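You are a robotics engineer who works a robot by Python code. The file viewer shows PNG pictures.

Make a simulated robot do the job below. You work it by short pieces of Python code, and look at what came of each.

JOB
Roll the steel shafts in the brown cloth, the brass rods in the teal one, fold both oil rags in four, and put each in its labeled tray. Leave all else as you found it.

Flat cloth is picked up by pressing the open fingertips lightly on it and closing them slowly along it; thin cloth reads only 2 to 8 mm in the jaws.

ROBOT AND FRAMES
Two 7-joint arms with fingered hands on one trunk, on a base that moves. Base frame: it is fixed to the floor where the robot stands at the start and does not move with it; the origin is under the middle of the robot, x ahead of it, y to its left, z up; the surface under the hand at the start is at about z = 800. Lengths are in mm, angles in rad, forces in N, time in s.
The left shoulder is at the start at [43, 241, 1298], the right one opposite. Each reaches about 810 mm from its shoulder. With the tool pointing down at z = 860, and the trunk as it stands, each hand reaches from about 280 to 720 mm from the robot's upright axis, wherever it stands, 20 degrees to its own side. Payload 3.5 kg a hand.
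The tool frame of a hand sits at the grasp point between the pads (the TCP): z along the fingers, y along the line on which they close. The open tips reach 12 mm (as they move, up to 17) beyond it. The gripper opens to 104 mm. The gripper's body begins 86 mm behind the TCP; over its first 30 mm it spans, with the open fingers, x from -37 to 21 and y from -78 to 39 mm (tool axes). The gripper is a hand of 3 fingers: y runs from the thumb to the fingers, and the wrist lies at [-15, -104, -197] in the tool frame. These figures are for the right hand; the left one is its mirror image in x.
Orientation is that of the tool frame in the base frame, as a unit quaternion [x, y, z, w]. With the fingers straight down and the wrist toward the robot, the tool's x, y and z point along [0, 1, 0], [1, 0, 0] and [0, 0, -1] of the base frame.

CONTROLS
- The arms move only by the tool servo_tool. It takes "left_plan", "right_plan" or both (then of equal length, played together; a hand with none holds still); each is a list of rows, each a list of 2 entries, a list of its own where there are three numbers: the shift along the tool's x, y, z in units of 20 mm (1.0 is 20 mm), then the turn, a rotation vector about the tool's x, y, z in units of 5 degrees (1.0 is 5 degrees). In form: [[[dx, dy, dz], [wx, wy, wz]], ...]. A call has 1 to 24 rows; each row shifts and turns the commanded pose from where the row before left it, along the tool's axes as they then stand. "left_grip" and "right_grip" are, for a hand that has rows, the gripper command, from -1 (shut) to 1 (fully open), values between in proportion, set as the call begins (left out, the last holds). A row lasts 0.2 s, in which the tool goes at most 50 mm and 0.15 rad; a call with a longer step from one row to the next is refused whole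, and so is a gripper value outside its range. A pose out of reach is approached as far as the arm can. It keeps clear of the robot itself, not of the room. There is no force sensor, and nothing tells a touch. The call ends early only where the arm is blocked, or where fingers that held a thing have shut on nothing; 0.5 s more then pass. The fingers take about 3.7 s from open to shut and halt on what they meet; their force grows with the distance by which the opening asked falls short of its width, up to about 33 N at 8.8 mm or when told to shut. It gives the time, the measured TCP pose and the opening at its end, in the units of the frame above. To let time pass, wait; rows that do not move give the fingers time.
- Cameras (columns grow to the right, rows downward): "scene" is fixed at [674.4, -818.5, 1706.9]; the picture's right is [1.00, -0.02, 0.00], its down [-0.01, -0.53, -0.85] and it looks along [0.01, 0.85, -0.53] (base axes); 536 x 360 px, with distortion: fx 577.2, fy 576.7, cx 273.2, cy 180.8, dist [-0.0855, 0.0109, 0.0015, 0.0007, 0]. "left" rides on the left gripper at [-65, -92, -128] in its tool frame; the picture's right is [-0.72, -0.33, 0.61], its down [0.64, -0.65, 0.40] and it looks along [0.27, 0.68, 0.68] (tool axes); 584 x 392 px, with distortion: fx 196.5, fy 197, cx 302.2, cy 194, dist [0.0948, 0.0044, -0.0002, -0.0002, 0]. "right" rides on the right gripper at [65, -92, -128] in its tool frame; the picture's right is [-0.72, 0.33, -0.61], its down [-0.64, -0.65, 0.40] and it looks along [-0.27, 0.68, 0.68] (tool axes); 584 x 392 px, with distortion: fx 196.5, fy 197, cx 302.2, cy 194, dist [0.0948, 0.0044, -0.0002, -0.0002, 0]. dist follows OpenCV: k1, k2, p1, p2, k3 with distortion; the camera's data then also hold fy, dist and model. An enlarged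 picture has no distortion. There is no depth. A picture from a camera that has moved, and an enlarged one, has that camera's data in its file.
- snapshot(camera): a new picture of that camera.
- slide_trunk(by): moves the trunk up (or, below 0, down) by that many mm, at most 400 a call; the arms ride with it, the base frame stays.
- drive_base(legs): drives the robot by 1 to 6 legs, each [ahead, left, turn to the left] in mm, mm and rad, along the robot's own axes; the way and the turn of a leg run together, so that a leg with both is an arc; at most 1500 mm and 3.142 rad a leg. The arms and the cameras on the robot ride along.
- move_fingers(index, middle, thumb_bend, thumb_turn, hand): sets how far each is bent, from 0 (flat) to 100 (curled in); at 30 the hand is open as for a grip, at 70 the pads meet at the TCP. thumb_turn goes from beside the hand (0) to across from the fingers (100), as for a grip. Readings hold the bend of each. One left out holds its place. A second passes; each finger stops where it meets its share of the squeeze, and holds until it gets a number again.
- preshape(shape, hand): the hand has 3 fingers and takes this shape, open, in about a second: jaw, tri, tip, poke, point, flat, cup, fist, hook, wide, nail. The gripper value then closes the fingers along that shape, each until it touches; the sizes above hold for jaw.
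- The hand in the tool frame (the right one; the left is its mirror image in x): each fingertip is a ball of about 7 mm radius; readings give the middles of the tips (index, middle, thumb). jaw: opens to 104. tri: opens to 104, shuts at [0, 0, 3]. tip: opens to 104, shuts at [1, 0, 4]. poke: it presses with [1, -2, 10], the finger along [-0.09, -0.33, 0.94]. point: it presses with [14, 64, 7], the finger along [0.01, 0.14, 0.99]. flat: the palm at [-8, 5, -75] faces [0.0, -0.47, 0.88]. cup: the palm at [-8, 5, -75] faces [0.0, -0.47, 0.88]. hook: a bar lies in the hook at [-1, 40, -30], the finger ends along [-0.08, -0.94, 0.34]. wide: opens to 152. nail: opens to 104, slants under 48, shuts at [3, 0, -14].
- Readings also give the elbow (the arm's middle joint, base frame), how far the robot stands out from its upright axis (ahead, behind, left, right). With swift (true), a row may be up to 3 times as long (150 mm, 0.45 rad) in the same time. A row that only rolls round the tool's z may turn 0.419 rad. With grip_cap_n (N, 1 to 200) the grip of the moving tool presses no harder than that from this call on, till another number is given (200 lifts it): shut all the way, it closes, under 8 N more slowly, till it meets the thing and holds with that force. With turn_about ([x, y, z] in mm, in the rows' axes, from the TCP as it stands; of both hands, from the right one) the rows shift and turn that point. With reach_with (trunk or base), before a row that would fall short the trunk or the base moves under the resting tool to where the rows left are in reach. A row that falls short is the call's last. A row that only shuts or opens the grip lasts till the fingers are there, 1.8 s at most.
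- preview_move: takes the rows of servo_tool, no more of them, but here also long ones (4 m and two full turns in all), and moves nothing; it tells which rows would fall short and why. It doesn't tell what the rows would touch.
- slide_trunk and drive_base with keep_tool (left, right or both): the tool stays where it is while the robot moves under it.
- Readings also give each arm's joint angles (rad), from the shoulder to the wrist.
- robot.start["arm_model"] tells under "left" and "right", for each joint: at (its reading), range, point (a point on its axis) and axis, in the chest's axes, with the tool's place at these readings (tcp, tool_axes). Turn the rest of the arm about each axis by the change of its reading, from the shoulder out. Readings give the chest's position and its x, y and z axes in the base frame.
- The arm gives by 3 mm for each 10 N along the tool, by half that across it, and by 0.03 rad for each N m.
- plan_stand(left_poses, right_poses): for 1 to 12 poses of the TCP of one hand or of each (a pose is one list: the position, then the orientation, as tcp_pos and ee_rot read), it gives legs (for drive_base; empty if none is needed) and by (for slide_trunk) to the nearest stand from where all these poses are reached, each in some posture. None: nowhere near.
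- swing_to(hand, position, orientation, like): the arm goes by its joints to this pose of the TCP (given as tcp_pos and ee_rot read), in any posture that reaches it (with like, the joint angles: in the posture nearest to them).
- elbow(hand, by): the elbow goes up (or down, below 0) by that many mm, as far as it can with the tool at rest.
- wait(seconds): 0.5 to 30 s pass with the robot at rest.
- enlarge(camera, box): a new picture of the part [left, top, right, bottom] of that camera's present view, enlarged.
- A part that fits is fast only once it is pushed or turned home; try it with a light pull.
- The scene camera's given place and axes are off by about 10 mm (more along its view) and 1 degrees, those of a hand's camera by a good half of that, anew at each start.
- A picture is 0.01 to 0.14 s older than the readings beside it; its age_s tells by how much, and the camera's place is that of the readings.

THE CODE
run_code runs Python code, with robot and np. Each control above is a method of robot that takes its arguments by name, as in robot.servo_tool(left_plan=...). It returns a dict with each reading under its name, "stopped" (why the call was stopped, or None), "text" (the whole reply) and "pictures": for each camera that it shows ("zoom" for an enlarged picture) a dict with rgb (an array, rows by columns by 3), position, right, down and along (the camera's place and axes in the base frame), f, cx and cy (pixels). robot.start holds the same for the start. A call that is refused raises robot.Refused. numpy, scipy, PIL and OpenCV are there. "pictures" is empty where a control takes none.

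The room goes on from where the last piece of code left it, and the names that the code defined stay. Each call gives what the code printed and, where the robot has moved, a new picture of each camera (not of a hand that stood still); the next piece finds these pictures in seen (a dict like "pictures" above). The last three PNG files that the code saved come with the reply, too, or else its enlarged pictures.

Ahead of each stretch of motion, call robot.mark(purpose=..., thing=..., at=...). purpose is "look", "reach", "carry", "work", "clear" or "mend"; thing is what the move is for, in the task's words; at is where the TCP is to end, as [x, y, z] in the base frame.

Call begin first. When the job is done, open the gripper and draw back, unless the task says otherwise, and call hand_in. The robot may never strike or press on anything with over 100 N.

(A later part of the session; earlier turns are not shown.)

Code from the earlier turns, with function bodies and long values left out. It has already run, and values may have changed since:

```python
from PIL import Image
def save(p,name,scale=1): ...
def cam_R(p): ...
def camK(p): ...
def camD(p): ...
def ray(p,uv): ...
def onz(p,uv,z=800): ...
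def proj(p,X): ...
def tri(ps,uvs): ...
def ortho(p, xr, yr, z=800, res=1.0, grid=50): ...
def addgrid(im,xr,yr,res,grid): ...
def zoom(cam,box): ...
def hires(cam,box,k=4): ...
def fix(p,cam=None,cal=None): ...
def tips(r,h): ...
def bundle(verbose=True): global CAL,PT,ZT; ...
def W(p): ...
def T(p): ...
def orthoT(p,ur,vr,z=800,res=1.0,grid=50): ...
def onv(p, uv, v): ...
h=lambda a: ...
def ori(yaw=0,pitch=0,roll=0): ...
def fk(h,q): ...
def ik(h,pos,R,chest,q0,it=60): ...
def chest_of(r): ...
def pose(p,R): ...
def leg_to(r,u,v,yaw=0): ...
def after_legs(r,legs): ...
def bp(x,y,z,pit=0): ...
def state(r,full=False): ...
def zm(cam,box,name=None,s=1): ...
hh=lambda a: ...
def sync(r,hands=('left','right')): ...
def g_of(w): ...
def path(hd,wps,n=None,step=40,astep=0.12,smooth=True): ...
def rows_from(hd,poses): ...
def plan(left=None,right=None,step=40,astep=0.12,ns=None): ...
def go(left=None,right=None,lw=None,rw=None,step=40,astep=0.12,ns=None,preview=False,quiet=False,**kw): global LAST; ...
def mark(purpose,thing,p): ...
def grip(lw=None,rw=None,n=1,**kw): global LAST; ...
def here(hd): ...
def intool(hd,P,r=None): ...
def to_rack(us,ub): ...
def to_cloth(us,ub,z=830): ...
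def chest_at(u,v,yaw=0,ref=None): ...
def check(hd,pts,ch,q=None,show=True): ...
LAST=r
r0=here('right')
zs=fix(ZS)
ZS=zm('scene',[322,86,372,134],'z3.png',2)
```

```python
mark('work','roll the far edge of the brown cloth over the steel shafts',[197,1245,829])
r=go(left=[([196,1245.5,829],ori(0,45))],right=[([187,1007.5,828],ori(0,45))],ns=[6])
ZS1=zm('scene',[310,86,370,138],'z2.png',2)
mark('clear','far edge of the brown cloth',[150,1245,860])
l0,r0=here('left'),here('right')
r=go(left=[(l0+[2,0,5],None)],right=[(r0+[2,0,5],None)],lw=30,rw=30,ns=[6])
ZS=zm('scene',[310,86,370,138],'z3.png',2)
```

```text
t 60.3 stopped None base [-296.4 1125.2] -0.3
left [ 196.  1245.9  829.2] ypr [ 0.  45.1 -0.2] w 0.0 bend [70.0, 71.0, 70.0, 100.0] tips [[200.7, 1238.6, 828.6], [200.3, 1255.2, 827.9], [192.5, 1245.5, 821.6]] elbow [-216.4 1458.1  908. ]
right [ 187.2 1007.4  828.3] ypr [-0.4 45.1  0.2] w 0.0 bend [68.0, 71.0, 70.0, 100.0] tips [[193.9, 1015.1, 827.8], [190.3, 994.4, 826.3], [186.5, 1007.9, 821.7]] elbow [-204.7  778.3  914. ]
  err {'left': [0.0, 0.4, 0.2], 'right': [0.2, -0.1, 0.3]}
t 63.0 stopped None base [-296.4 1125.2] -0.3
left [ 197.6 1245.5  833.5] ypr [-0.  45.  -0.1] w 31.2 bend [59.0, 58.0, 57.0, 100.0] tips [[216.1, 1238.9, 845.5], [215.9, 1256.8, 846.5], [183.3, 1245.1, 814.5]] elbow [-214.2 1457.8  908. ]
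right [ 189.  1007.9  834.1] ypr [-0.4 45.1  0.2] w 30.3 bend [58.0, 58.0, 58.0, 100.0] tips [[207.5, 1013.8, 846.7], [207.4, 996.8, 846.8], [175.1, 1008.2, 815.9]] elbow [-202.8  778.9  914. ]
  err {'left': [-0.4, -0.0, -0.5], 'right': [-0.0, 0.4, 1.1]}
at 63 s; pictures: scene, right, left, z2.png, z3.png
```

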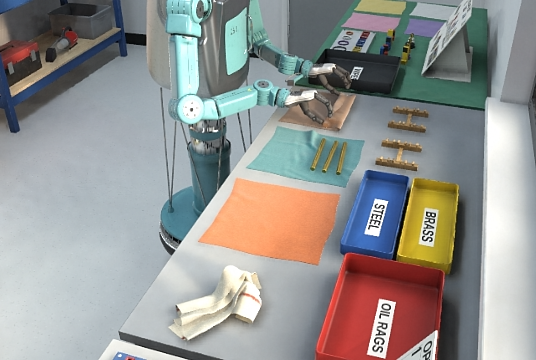

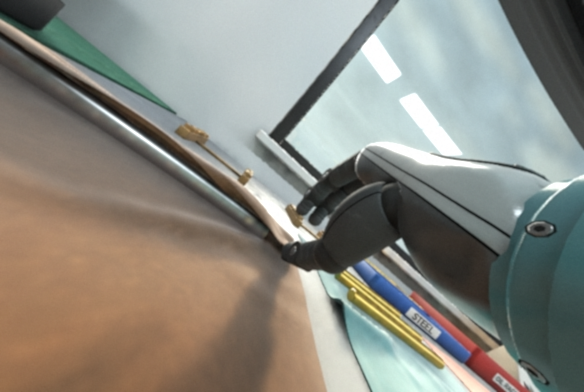

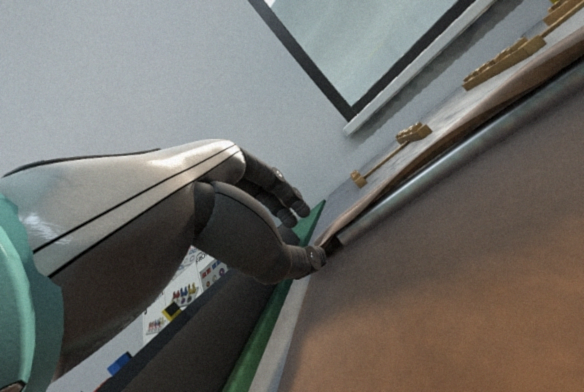

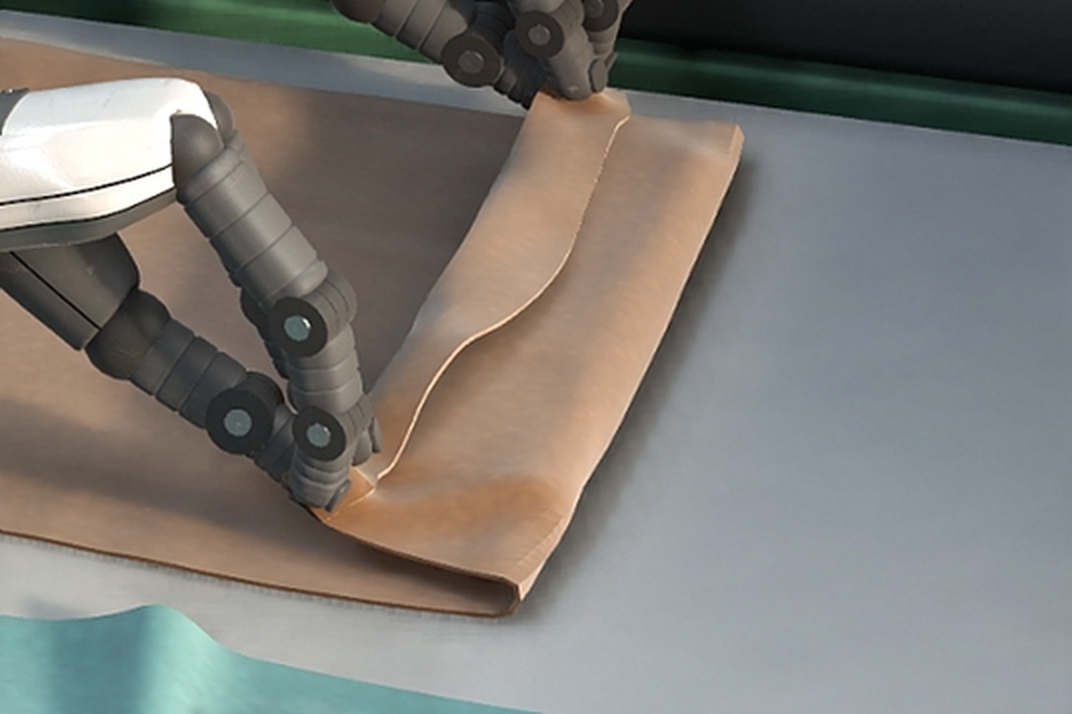

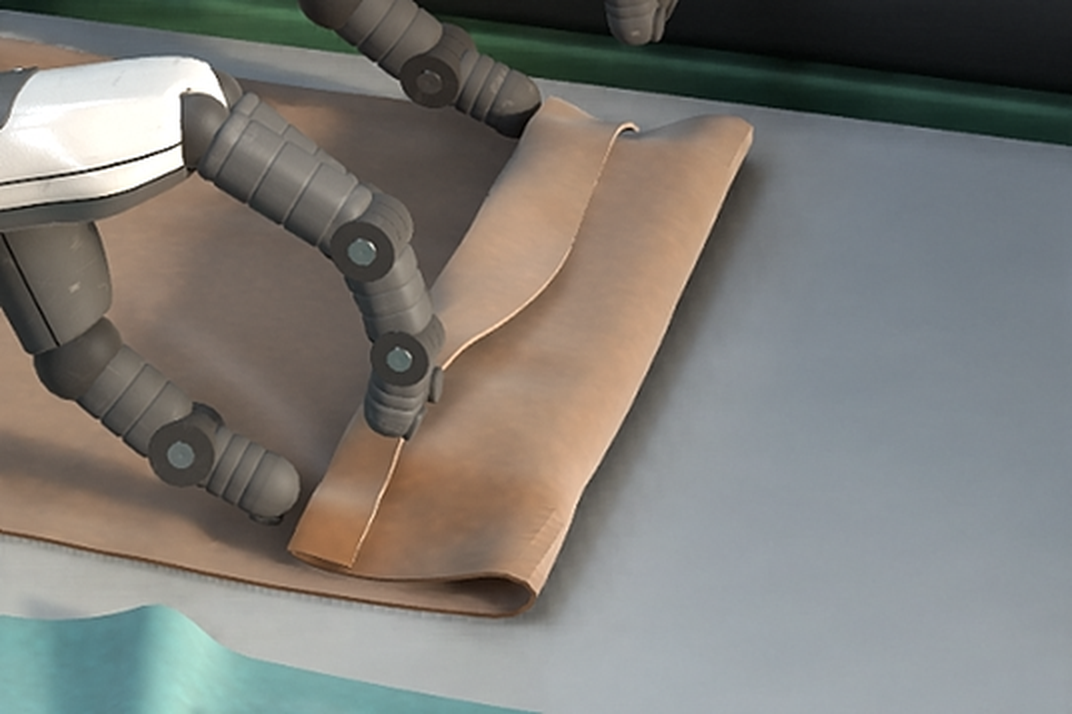

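```python
HSn=hires('scene',[260,75,390,145],k=5)
Image.fromarray(orthoT(fix(HSn),(-20,360),(930,1320),801.5,0.45)).save('o1.png')
save(HSn,'z1.png',1.4)
```

```text
at 63 s; pictures: o1.png, z1.png
```

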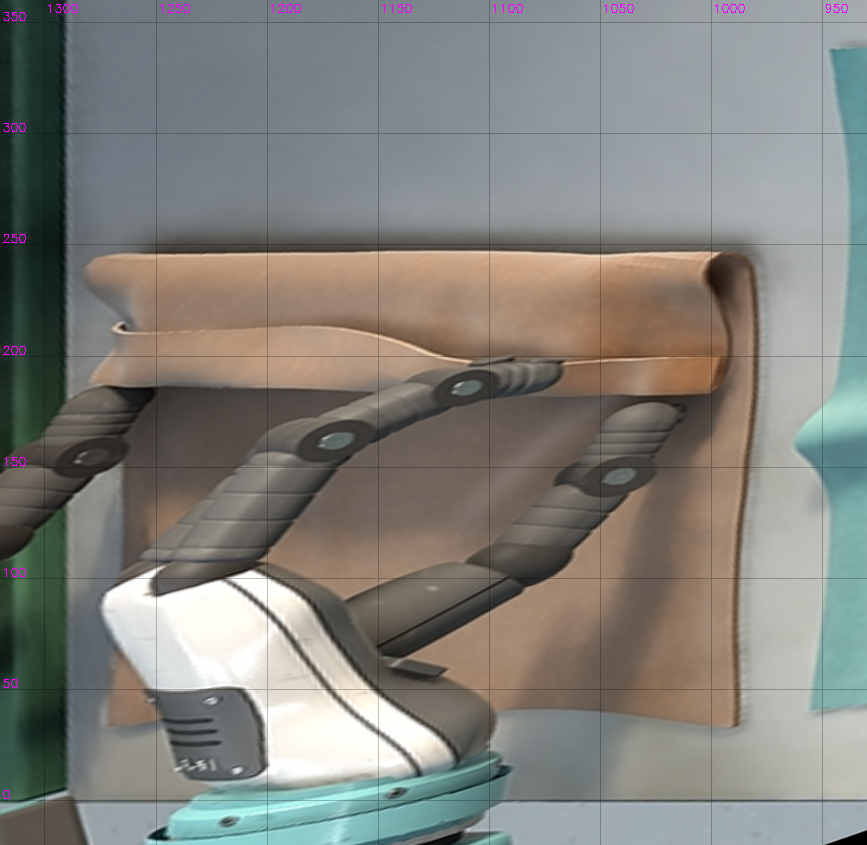

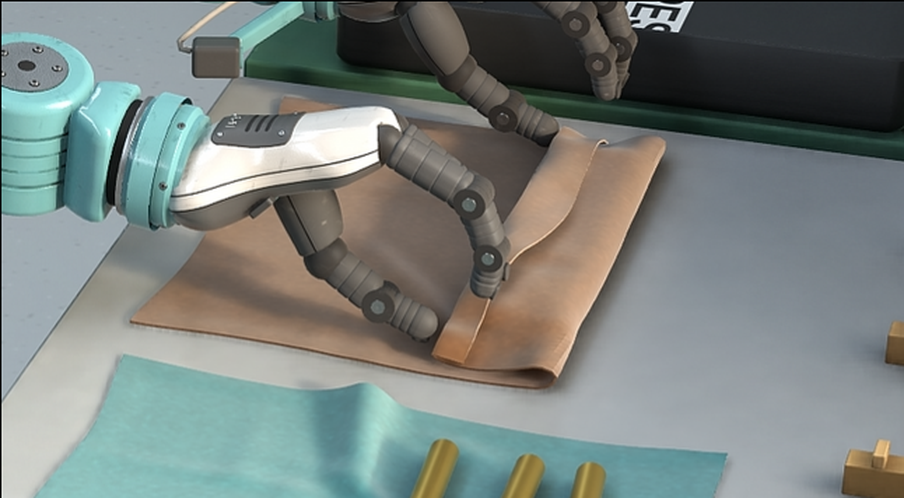

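```python
mark('reach','near edge of the brown cloth',[51,1250,811])
r=go(left=[([165,1247,850],ori(0,36)),([90,1250,850],ori(0,10)),([53,1250,826],ori(0,2.5)),([51,1250,810.5],None)],
     right=[([158,1009,850],ori(0,36)),([90,1010,850],ori(0,10)),([53,1010,826],ori(0,2.5)),([51,1010,810.5],None)],ns=[2,4,2,2])
mark('work','pinch the near edge of the brown cloth',[65,1250,811])
l0,r0=here('left'),here('right')
r=go(left=[(l0+[14,0,0],None),(l0+[14,0,0],None)],right=[(r0+[14,0,0],None),(r0+[14,0,0],None)],lw=0,rw=0,ns=[6,3])
print(r['left_fingertips'],r['right_fingertips'])
ZS=zm('scene',[260,70,370,160],'z3.png',2)
ZL=zm('left',[220,140,400,300],'z1.png',2); ZR=zm('right',[210,140,390,300],'z2.png',2)
```

```text
t 65.5 stopped None base [-296.5 1125.1] -0.3
left [  50.3 1250.1  812.6] ypr [ 0.2  2.6 -0.1] w 31.5 bend [59.0, 58.0, 57.0, 100.0] tips [[72.1, 1243.7, 809.0], [72.5, 1261.6, 809.9], [27.2, 1249.3, 808.8]] elbow [-232.3 1467.5  911. ]
right [  50.6 1010.6  813.1] ypr [-0.1  2.6  0.3] w 30.6 bend [58.0, 58.0, 58.0, 100.0] tips [[72.8, 1016.7, 809.9], [72.8, 999.7, 809.9], [28.1, 1010.9, 809.1]] elbow [-214.2  778.2  913. ]
  err {'left': [-0.7, 0.1, 2.1], 'right': [-0.4, 0.6, 2.6]}
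t 67.8 stopped None base [-296.4 1125.2] -0.3
left [  64.  1249.9  813.1] ypr [ 0.1  2.7 -0.2] w 0.0 bend [70.0, 71.0, 70.0, 100.0] tips [[65.6, 1242.8, 808.8], [63.9, 1257.7, 808.6], [55.7, 1250.2, 809.1]] elbow [-222.4 1463.4  910. ]
right [  64.9 1011.5  812.9] ypr [-0.1  2.7  0.4] w 0.0 bend [71.0, 72.0, 70.0, 100.0] tips [[66.6, 1019.0, 809.3], [64.5, 1002.3, 810.0], [63.7, 1009.5, 809.7]] elbow [-204.1  782.7  912. ]
  err {'left': [-1.0, -0.1, 2.6], 'right': [-0.1, 1.5, 2.4]}
[[-7.1, 1.4, 4.4], [7.8, -0.3, 4.5], [0.3, -8.5, 3.6]] [[7.5, 1.5, 3.7], [-9.2, -0.5, 2.8], [-2.0, -1.4, 3.1]]
at 68 s; pictures: scene, right, left, z3.png, z1.png, z2.png
```

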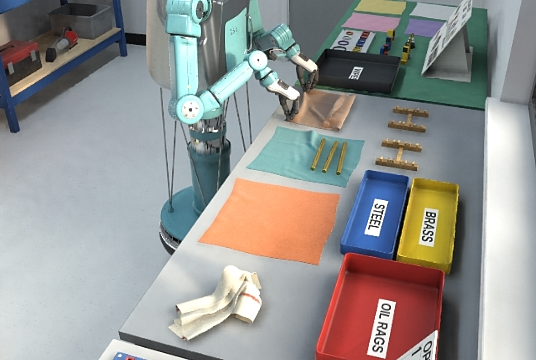

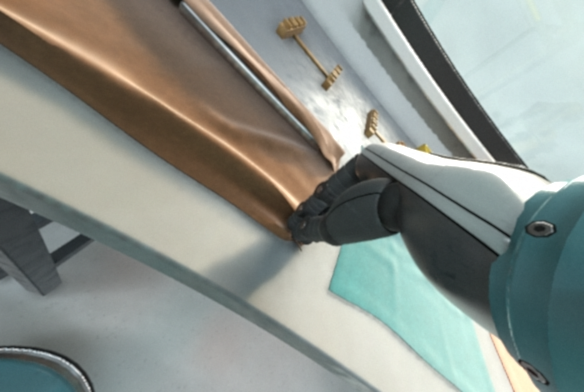

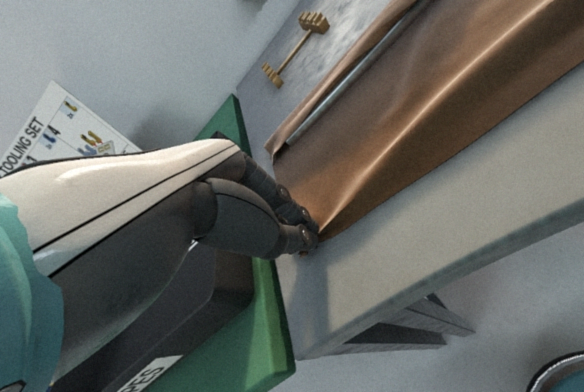

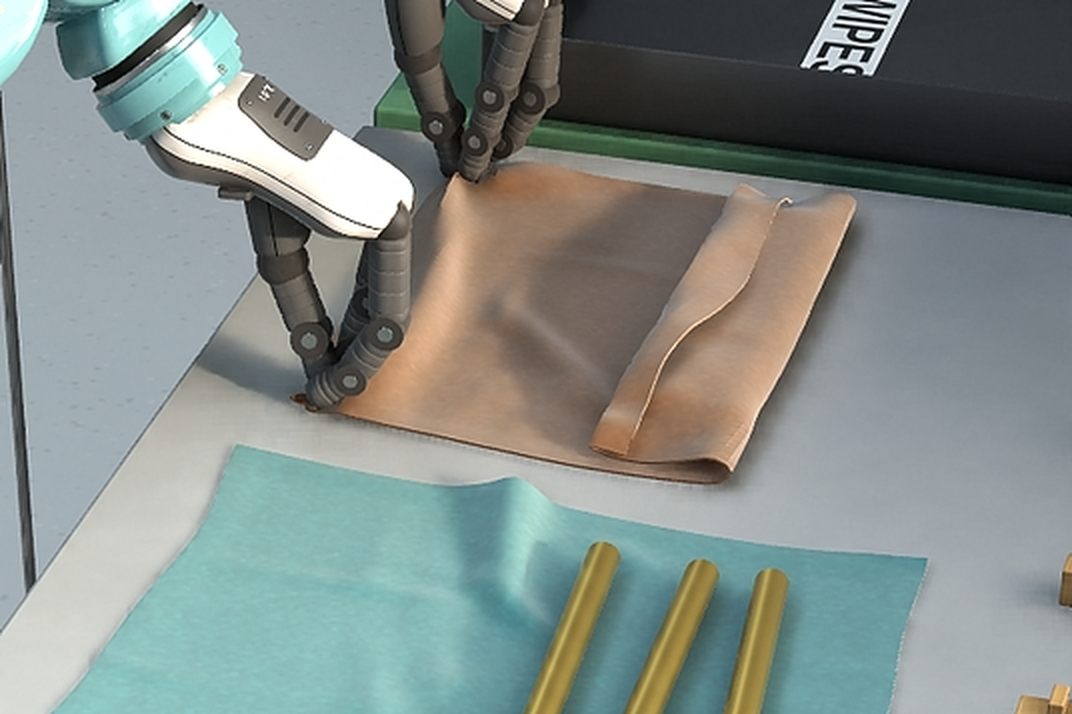

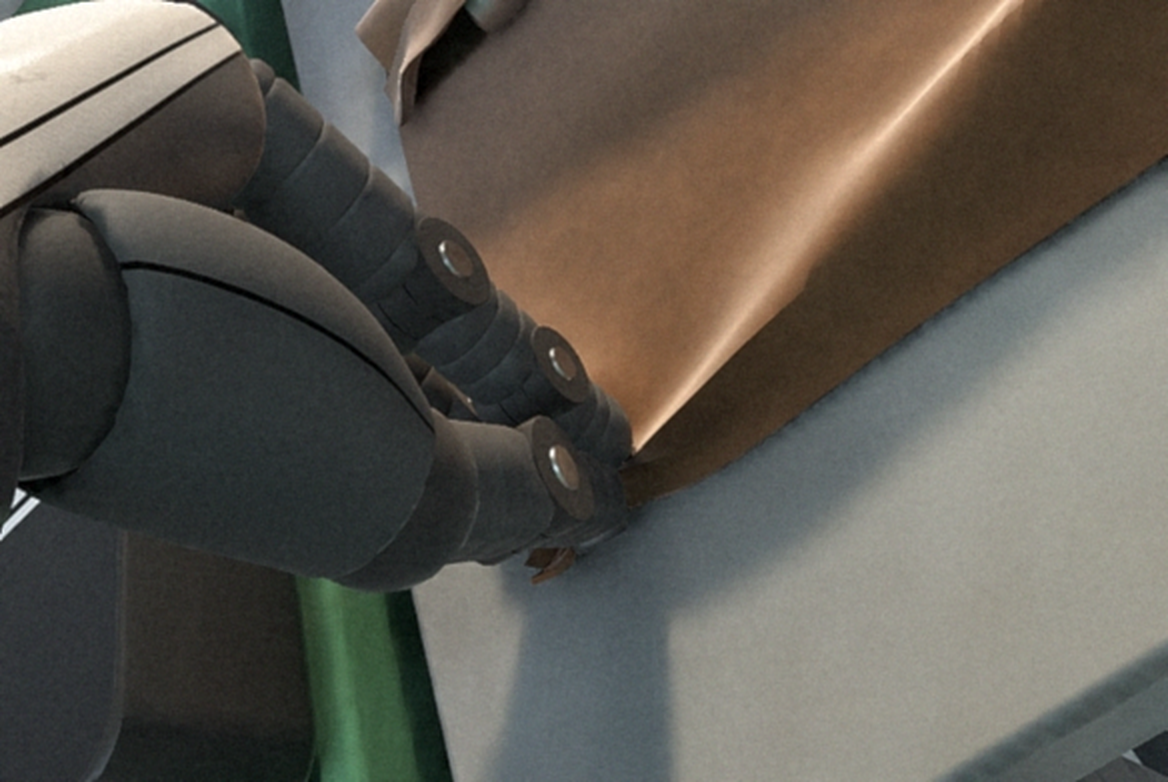

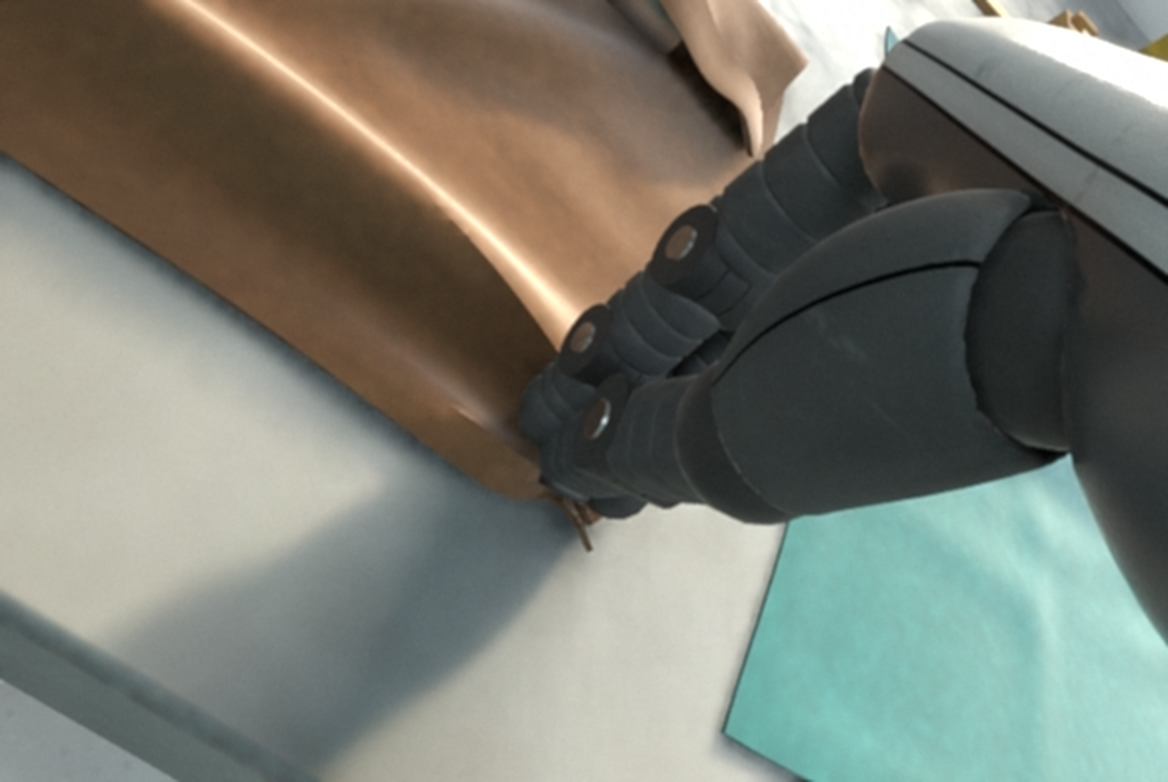

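```python
mark('work','wind the near edge of the brown cloth over the shafts',[70,1250,835])
l0,r0=here('left'),here('right')
r=go(left=[(l0+[2,0,20],ori(0,4))],right=[(r0+[2,0,20],ori(0,4))],ns=[2])
print(r['left_fingertips'],r['right_fingertips'])
ZS=zm('scene',[260,70,370,160],'z3.png',2)
ZL=zm('left',[220,140,400,300],'z1.png',2); ZR=zm('right',[210,140,390,300],'z2.png',2)
```

```text
t 69.0 stopped None base [-296.4 1125.2] -0.3
left [  66.6 1250.5  829.8] ypr [ 0.1  4.  -0.3] w 0.0 bend [71.0, 72.0, 70.0, 100.0] tips [[66.3, 1243.0, 827.4], [66.1, 1258.1, 825.8], [58.4, 1250.8, 825.6]] elbow [-215.8 1465.7  911. ]
right [  66.6 1010.4  831. ] ypr [-0.2  4.   0.3] w 0.0 bend [70.0, 72.0, 70.0, 100.0] tips [[70.0, 1016.8, 826.8], [64.8, 1002.5, 827.5], [64.3, 1011.0, 828.1]] elbow [-200.   783.1  913. ]
  err {'left': [-0.4, 0.5, -0.7], 'right': [-0.4, 0.4, 0.5]}
[[-7.5, -0.5, 2.4], [7.6, -0.8, 3.9], [0.3, -8.5, 3.6]] [[6.4, 3.1, 4.5], [-7.9, -2.0, 3.3], [0.6, -2.5, 2.7]]
at 70 s; pictures: scene, right, left, z3.png, z1.png, z2.png
```

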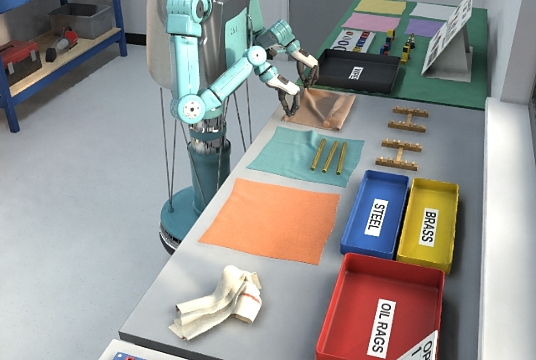

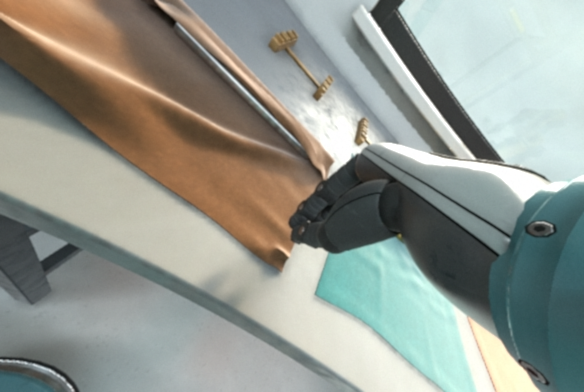

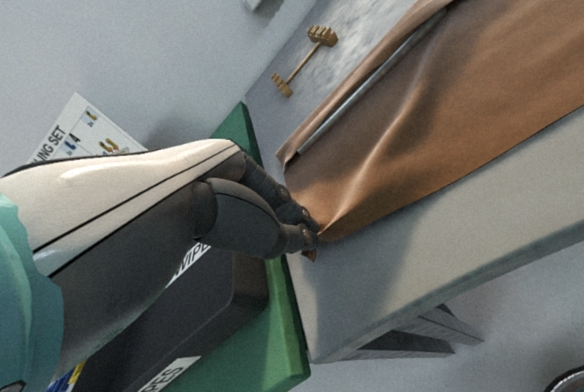

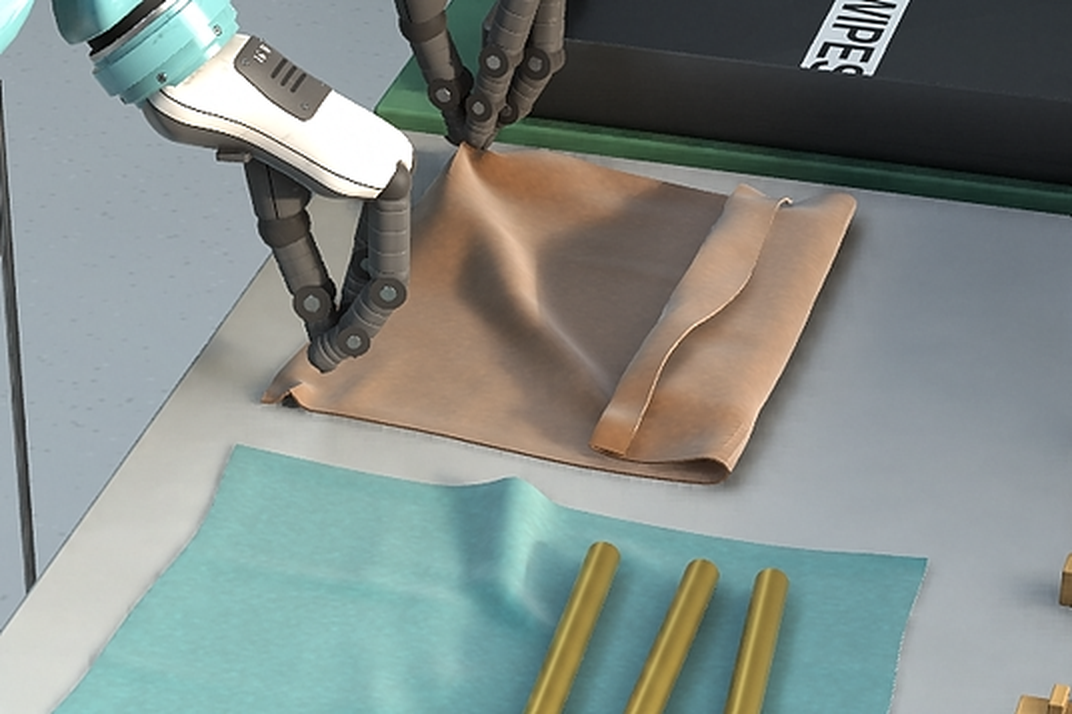

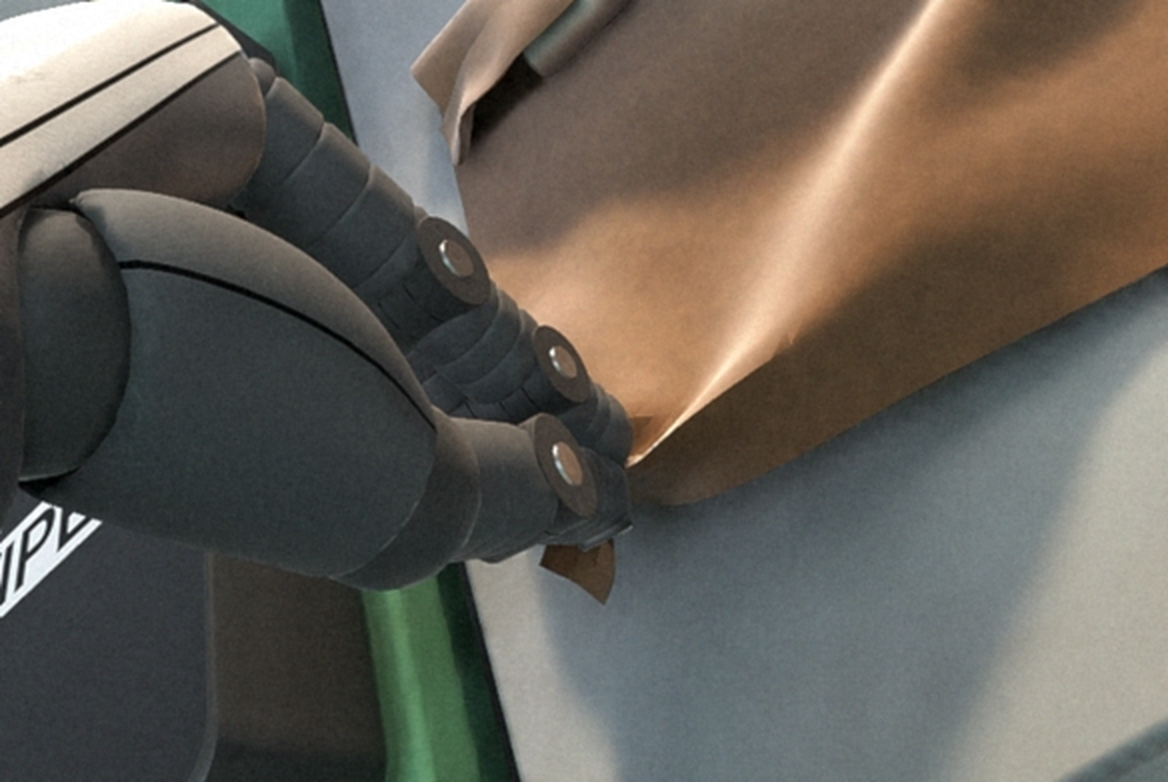

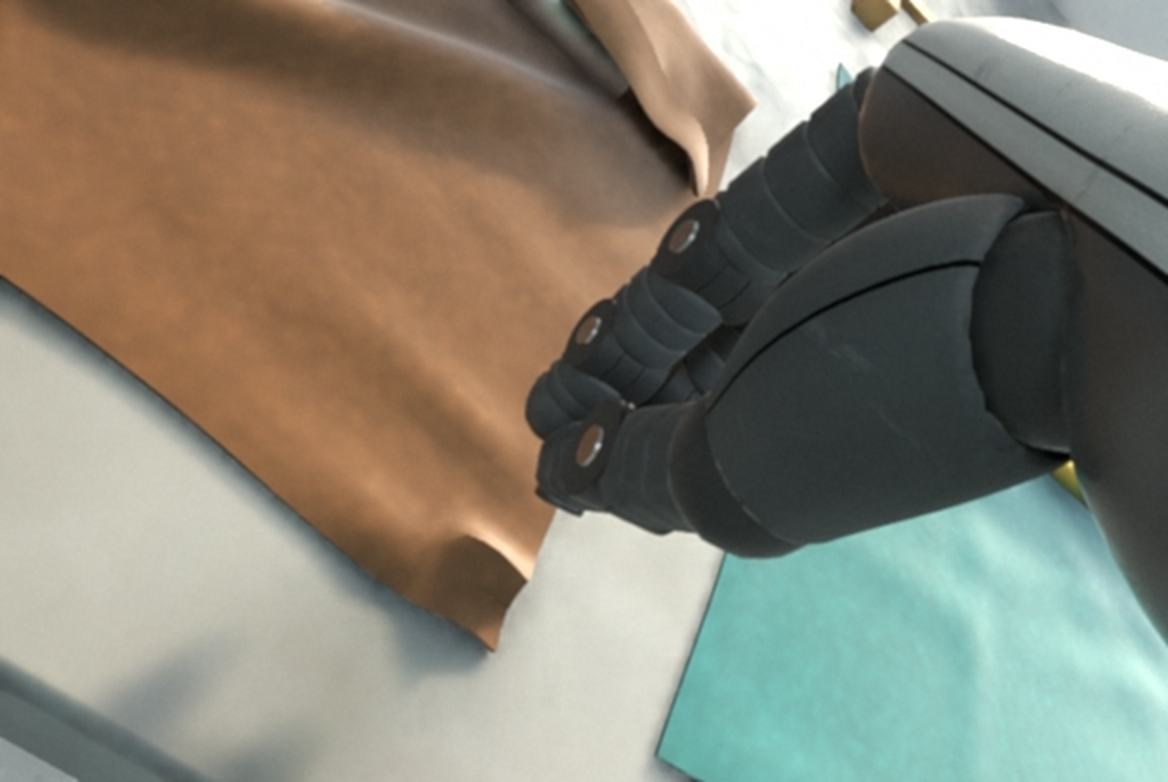

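```python
zr=fix(ZR); e=T(onz(zr,[(497,650),(400,595),(300,515),(230,450),(535,570),(556,515)],802)); print(e)
ue=float(np.interp(1012,e[:4,1],e[:4,0])); print(ue)
mark('mend','pinch the near right corner of the brown cloth',[ue+40,1012,810])
uc=ue-5+27.5
r=go(right=[([uc,1012,824],ori(0,0)),([uc,1012,820],None),([uc,1012,809.8],None)],rw=41,ns=[5,2,2])
r0=here('right')
r=go(right=[(r0+[12,0,-0.5],ori(0,-2)),(r0+[12,0,-0.5],None)],rw=0,ns=[7,3])
print(r['right_fingertips'])
ZS=zm('scene',[260,70,370,160],'z3.png',2); ZR=zm('right',[210,140,390,300],'z2.png',2)
```

```text
[[  37.7  999.3  802. ]
 [  35.9 1020.6  802. ]
 [  37.4 1043.   802. ]
 [  39.8 1058.7  802. ]
 [  55.6  997.7  802. ]
 [  68.8  997.6  802. ]]
36.61530997662586
t 72.7 stopped None base [-296.4 1125.2] -0.3
left [  66.5 1250.6  830. ] ypr [ 0.1  4.  -0.3] w 0.0 bend [71.0, 72.0, 70.0, 100.0] tips [[66.2, 1243.1, 827.6], [66.0, 1258.2, 826.0], [58.3, 1250.9, 825.8]] elbow [-215.8 1465.7  911. ]
right [  59.9 1012.5  812.3] ypr [-0.1  0.3  0.1] w 42.0 bend [55.0, 55.0, 53.0, 100.0] tips [[86.4, 1018.2, 807.7], [87.3, 1000.8, 808.6], [31.3, 1013.3, 809.1]] elbow [-202.6  787.5  912. ]
  err {'right': [0.8, 0.5, 2.5]}
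t 75.1 stopped None base [-296.4 1125.2] -0.3
left [  66.4 1250.7  829.9] ypr [ 0.1  4.  -0.3] w 0.0 bend [71.0, 72.0, 70.0, 100.0] tips [[66.1, 1243.1, 827.5], [65.8, 1258.2, 825.9], [58.2, 1250.9, 825.7]] elbow [-215.8 1465.7  911. ]
right [  72.4 1013.2  813.3] ypr [-0.1 -1.5  0.3] w 0.0 bend [69.0, 71.0, 70.0, 100.0] tips [[76.1, 1020.5, 807.6], [75.4, 1001.8, 807.6], [63.4, 1013.3, 807.9]] elbow [-190.   793.9  911. ]
  err {'right': [1.3, 1.2, 4.0]}
[[7.3, 3.9, 5.6], [-11.4, 3.2, 5.6], [0.0, -8.8, 5.6]]
at 75 s; pictures: scene, right, z3.png, z2.png
```

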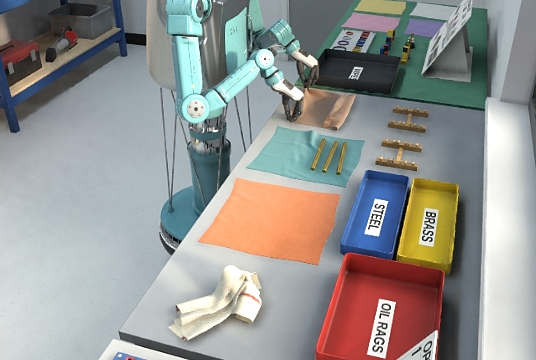

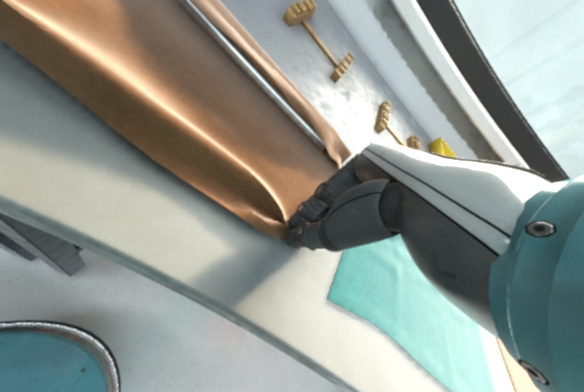

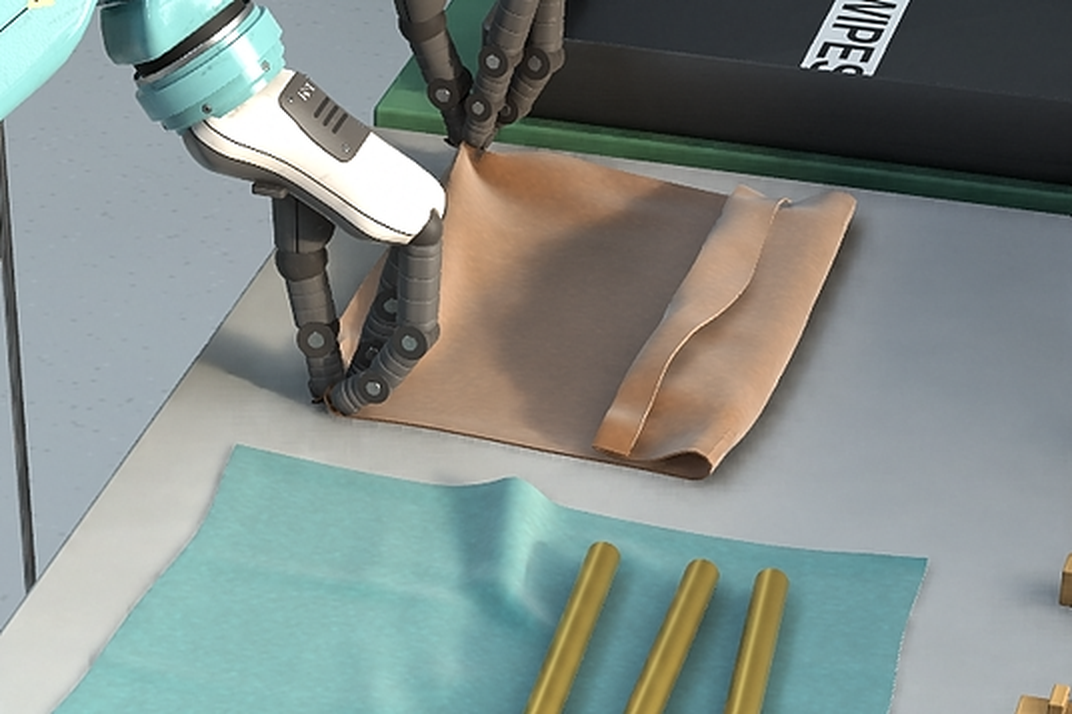

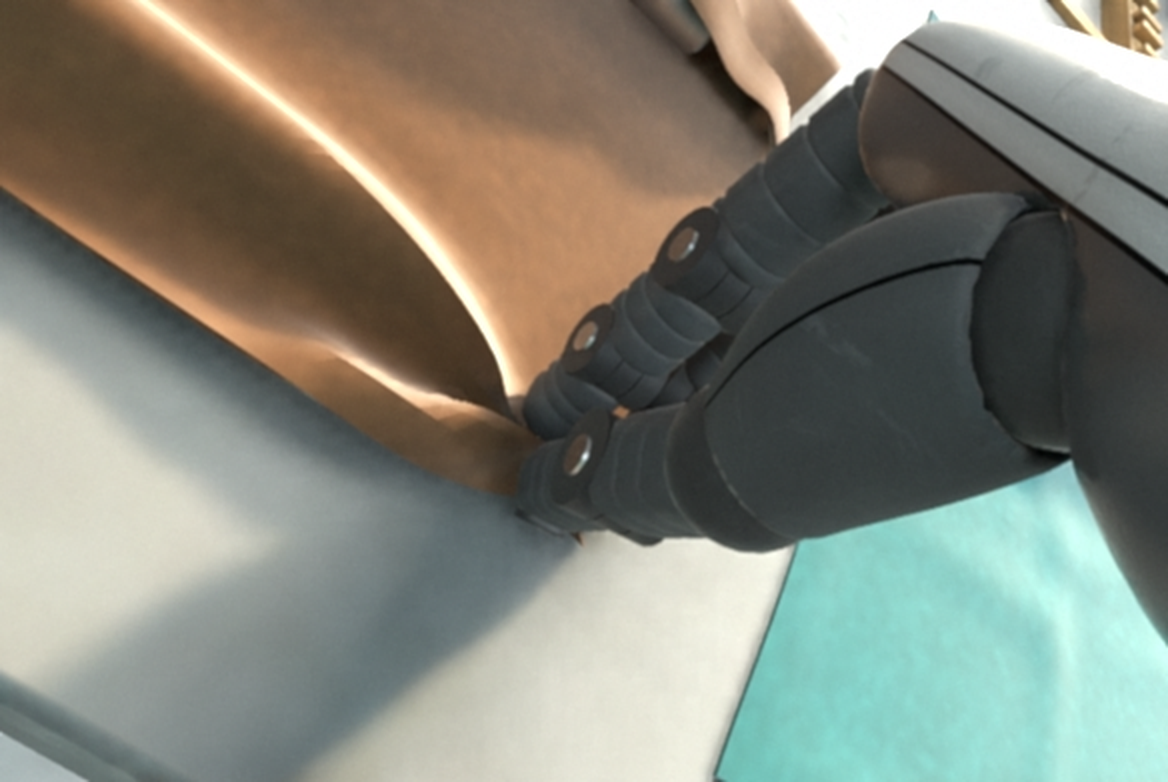

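```python
def involute(L,uN,uF,r,zc,fr):
    """points of a cloth of free length L wound from under the near rod over the top to the far side"""
    out=[]
    for ang,f in fr:   # ang: direction of the free part, 180 = toward the robot, 90 = up, 0 = away
        a=np.radians(ang); d=np.array([np.cos(a),np.sin(a)]); n=np.array([-np.sin(a),np.cos(a)])
        used=r*np.radians(180-ang)+(uF-uN if ang<0 else 0); c=np.array([uF if ang<0 else uN,zc])
        out.append(c+r*n+d*(L*f-used))
    return np.array(out)
fr=[(160,.95),(135,.94),(110,.94),(85,.95),(60,.96),(35,.98),(12,.99)]
A=involute(145,206,238,11,812,fr);B=involute(130,206,238,11,812,fr);print(A,B)
pit=[6,10,8,3,-5,-12,-18]
mark('work','wind the near edge of the brown cloth over the shafts',[305,1250,845])
L=[([a[0],1250,a[1]+4],ori(0,p)) for a,p in zip(A,pit)];Rr=[([b[0],1012,b[1]+4],ori(0,p)) for b,p in zip(B,pit)]
go(left=L,right=Rr,preview=True)
```

```text
[[ 76.4 847.5]
 [108.  894.5]
 [153.6 923.7]
 [205.5 932. ]
 [254.6 918.1]
 [293.3 886.5]
 [312.6 845.9]] [[ 89.8 842.6]
 [117.9 884.5]
 [158.5 910.4]
 [204.2 917.8]
 [247.4 905.6]
 [281.2 878.1]
 [298.1 842.8]]
every row is in reach
left fingertips at the last pose, as now bent (base frame): [[1065.0, 1092.0, 847.0], [1069.0, 1106.0, 847.0], [1060.0, 1101.0, 849.0]]
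right fingertips at the last pose, as now bent (base frame): [[982.0, 883.0, 841.0], [975.0, 866.0, 842.0], [968.0, 880.0, 845.0]]
at 75 s; pictures: scene
```

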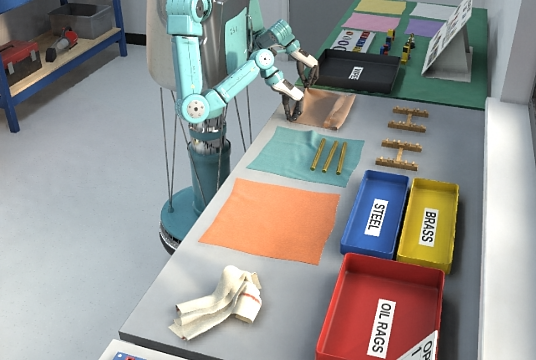

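```python
r=go(left=L[:6],right=Rr[:6],ns=[3,3,3,3,3,3])
print(r['left_fingertips'],r['right_fingertips'])
ZS=zm('scene',[290,60,400,160],'z3.png',2)
```

```text
t 79.3 stopped None base [-296.4 1125.2] -0.3
left [ 292.4 1250.5  890.7] ypr [ -0.1 -11.8  -0.3] w 0.0 bend [71.0, 72.0, 70.0, 100.0] tips [[291.4, 1243.0, 888.5], [292.1, 1258.6, 886.0], [284.8, 1250.6, 888.4]] elbow [   9.1 1413.7 1016. ]
right [ 281.1 1012.3  882.8] ypr [ -0.2 -12.    0.2] w 0.0 bend [70.0, 72.0, 70.0, 100.0] tips [[283.4, 1020.3, 878.0], [280.4, 1000.7, 879.2], [273.0, 1012.2, 880.3]] elbow [   5.4  837.5 1013. ]
  err {'left': [-0.9, 0.5, 0.2], 'right': [-0.2, 0.3, 0.7]}
[[-7.5, -0.5, 2.4], [8.1, 0.6, 4.6], [0.1, -7.0, 3.8]] [[8.0, 3.2, 4.3], [-11.6, 0.1, 3.6], [-0.2, -7.4, 4.1]]
at 79 s; pictures: scene, right, left, z3.png
```

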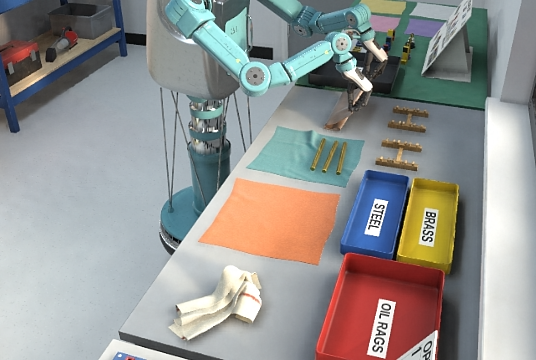

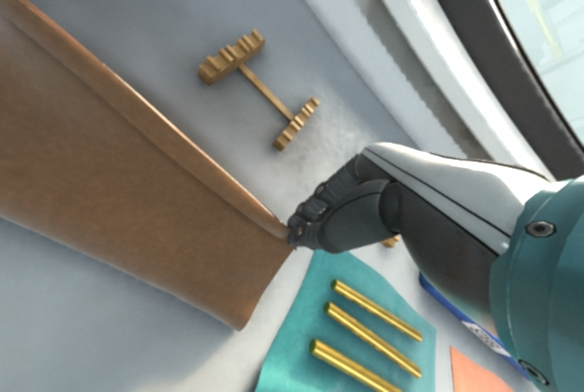

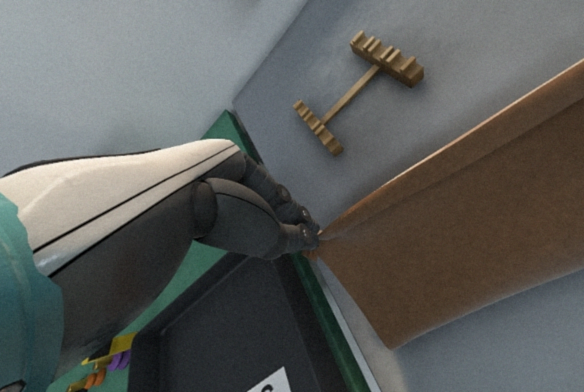

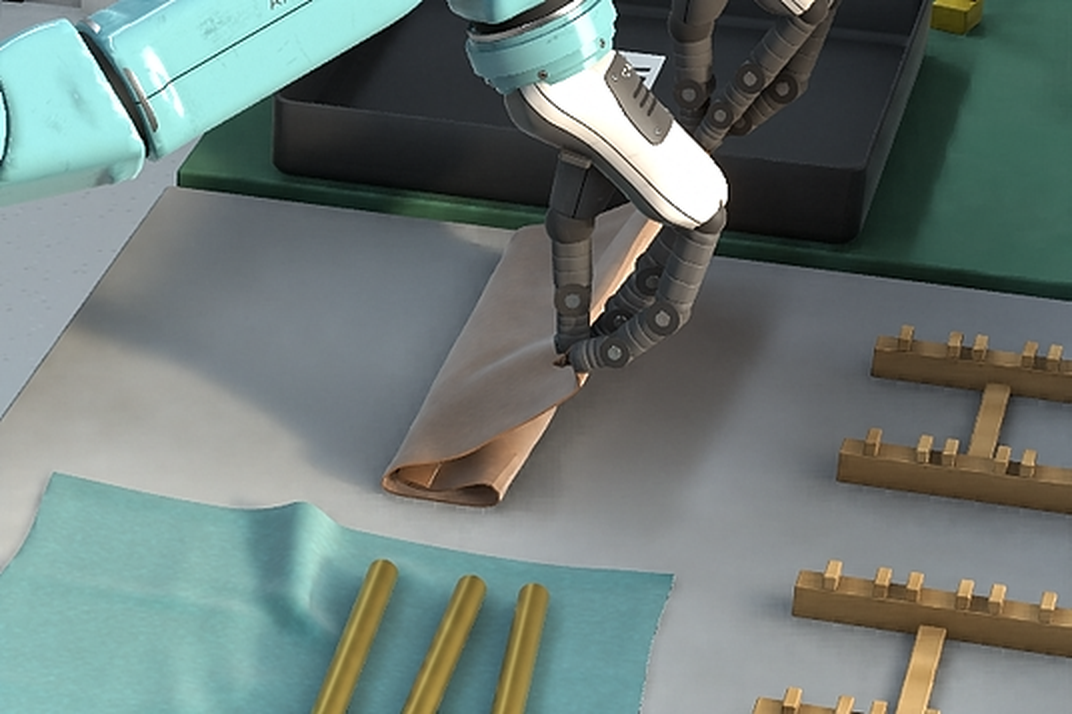

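```python
zs=fix(ZS); zl=fix(seen['left'],'left');zr=fix(seen['right'],'right')
print('scene near fold',T(onz(zs,[(384,482),(410,435),(460,335),(510,240)],811)))
print('scene far fold',T(onz(zs,[(501,492),(530,445),(555,408)],810)))
print('right cam',T(onz(zr,[(240,330),(180,298),(100,260),(5,218)],810)))
print('left cam',T(onz(zl,[(393,349),(450,322),(520,293),(580,272)],810)))
ZS=zm('scene',[322,100,362,135],'z3.png',2)
```

```text
scene near fold [[ 195.8  975.6  811. ]
 [ 196.2 1025.7  811. ]
 [ 194.8 1138.8  811. ]
 [ 194.5 1256.8  811. ]]
scene far fold [[ 249.4  984.3  810. ]
 [ 252.3 1034.8  810. ]
 [ 255.7 1076.4  810. ]]
right cam [[ 193.6  987.7  810. ]
 [ 193.3 1050.9  810. ]
 [ 193.1 1114.5  810. ]
 [ 193.7 1167.8  810. ]]
left cam [[ 194.2 1263.7  810. ]
 [ 193.7 1211.7  810. ]
 [ 193.2 1162.2  810. ]
 [ 192.3 1130.3  810. ]]
at 79 s; pictures: z3.png
```

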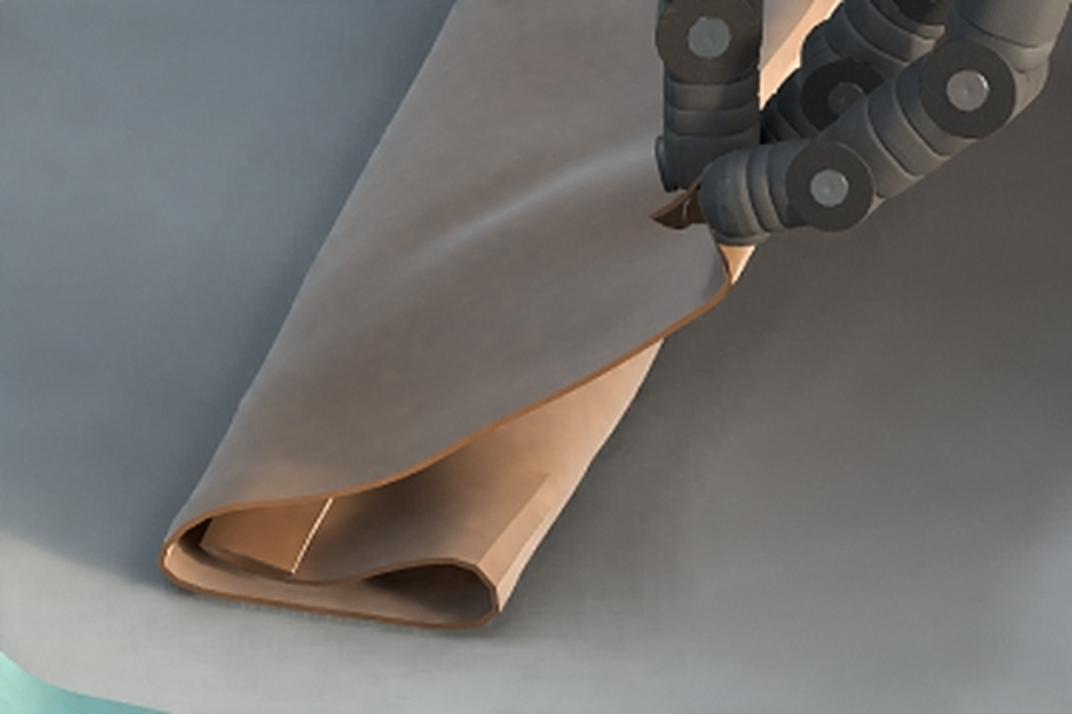

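```python
r=go(left=[([310,1250,848],ori(0,-6)),([309,1250,826],ori(0,2)),([307,1250,815.5],ori(0,4))],right=[([297,1012,845],ori(0,-6)),([297,1012,826],ori(0,2)),([295,1012,815.5],ori(0,4))],ns=[3,2,2])
ZS1=zm('scene',[322,85,382,140],'z2.png',2)
mark('work','smooth the end of the brown cloth',[355,1250,818])
r=go(left=[([335,1250,816.5],ori(0,8)),([362,1250,818],ori(0,10))],right=[([323,1012,816.5],ori(0,8)),([352,1012,818],ori(0,10))],lw=26,rw=26,ns=[5,3])
ZS=zm('scene',[322,85,392,140],'z3.png',2)
```

```text
t 82.1 stopped None base [-296.5 1125.1] -0.3
left [ 306.7 1250.   816.1] ypr [-0.   4.2 -0. ] w 0.0 bend [71.0, 72.0, 70.0, 100.0] tips [[306.4, 1242.5, 813.7], [306.3, 1257.8, 811.3], [299.2, 1250.6, 811.4]] elbow [ -37.5 1426.3  970. ]
right [ 295.1 1011.7  815.6] ypr [-0.2  3.9  0.2] w 0.0 bend [70.0, 71.0, 70.0, 100.0] tips [[298.6, 1019.7, 811.6], [295.4, 1000.1, 812.0], [288.0, 1011.6, 811.0]] elbow [-39.3 823.2 970. ]
  err {'left': [-0.3, 0.0, 0.6], 'right': [0.1, -0.3, 0.1]}
t 84.1 stopped None base [-296.4 1125.2] -0.3
left [ 361.4 1249.9  818. ] ypr [ 0.1 10.1 -0.5] w 26.4 bend [60.0, 60.0, 60.0, 100.0] tips [[381.4, 1244.0, 817.5], [381.3, 1260.6, 817.6], [341.0, 1250.4, 811.1]] elbow [ -17.1 1406.9  984. ]
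right [ 352.5 1011.5  818.5] ypr [-0.2  9.8  0.2] w 26.1 bend [60.0, 60.0, 60.0, 100.0] tips [[372.7, 1017.6, 817.6], [372.2, 1000.4, 817.9], [332.4, 1010.9, 811.7]] elbow [-18.6 843.  985. ]
  err {'left': [-0.6, -0.1, 0.0], 'right': [0.5, -0.5, 0.5]}
at 84 s; pictures: scene, right, left, z2.png, z3.png
```

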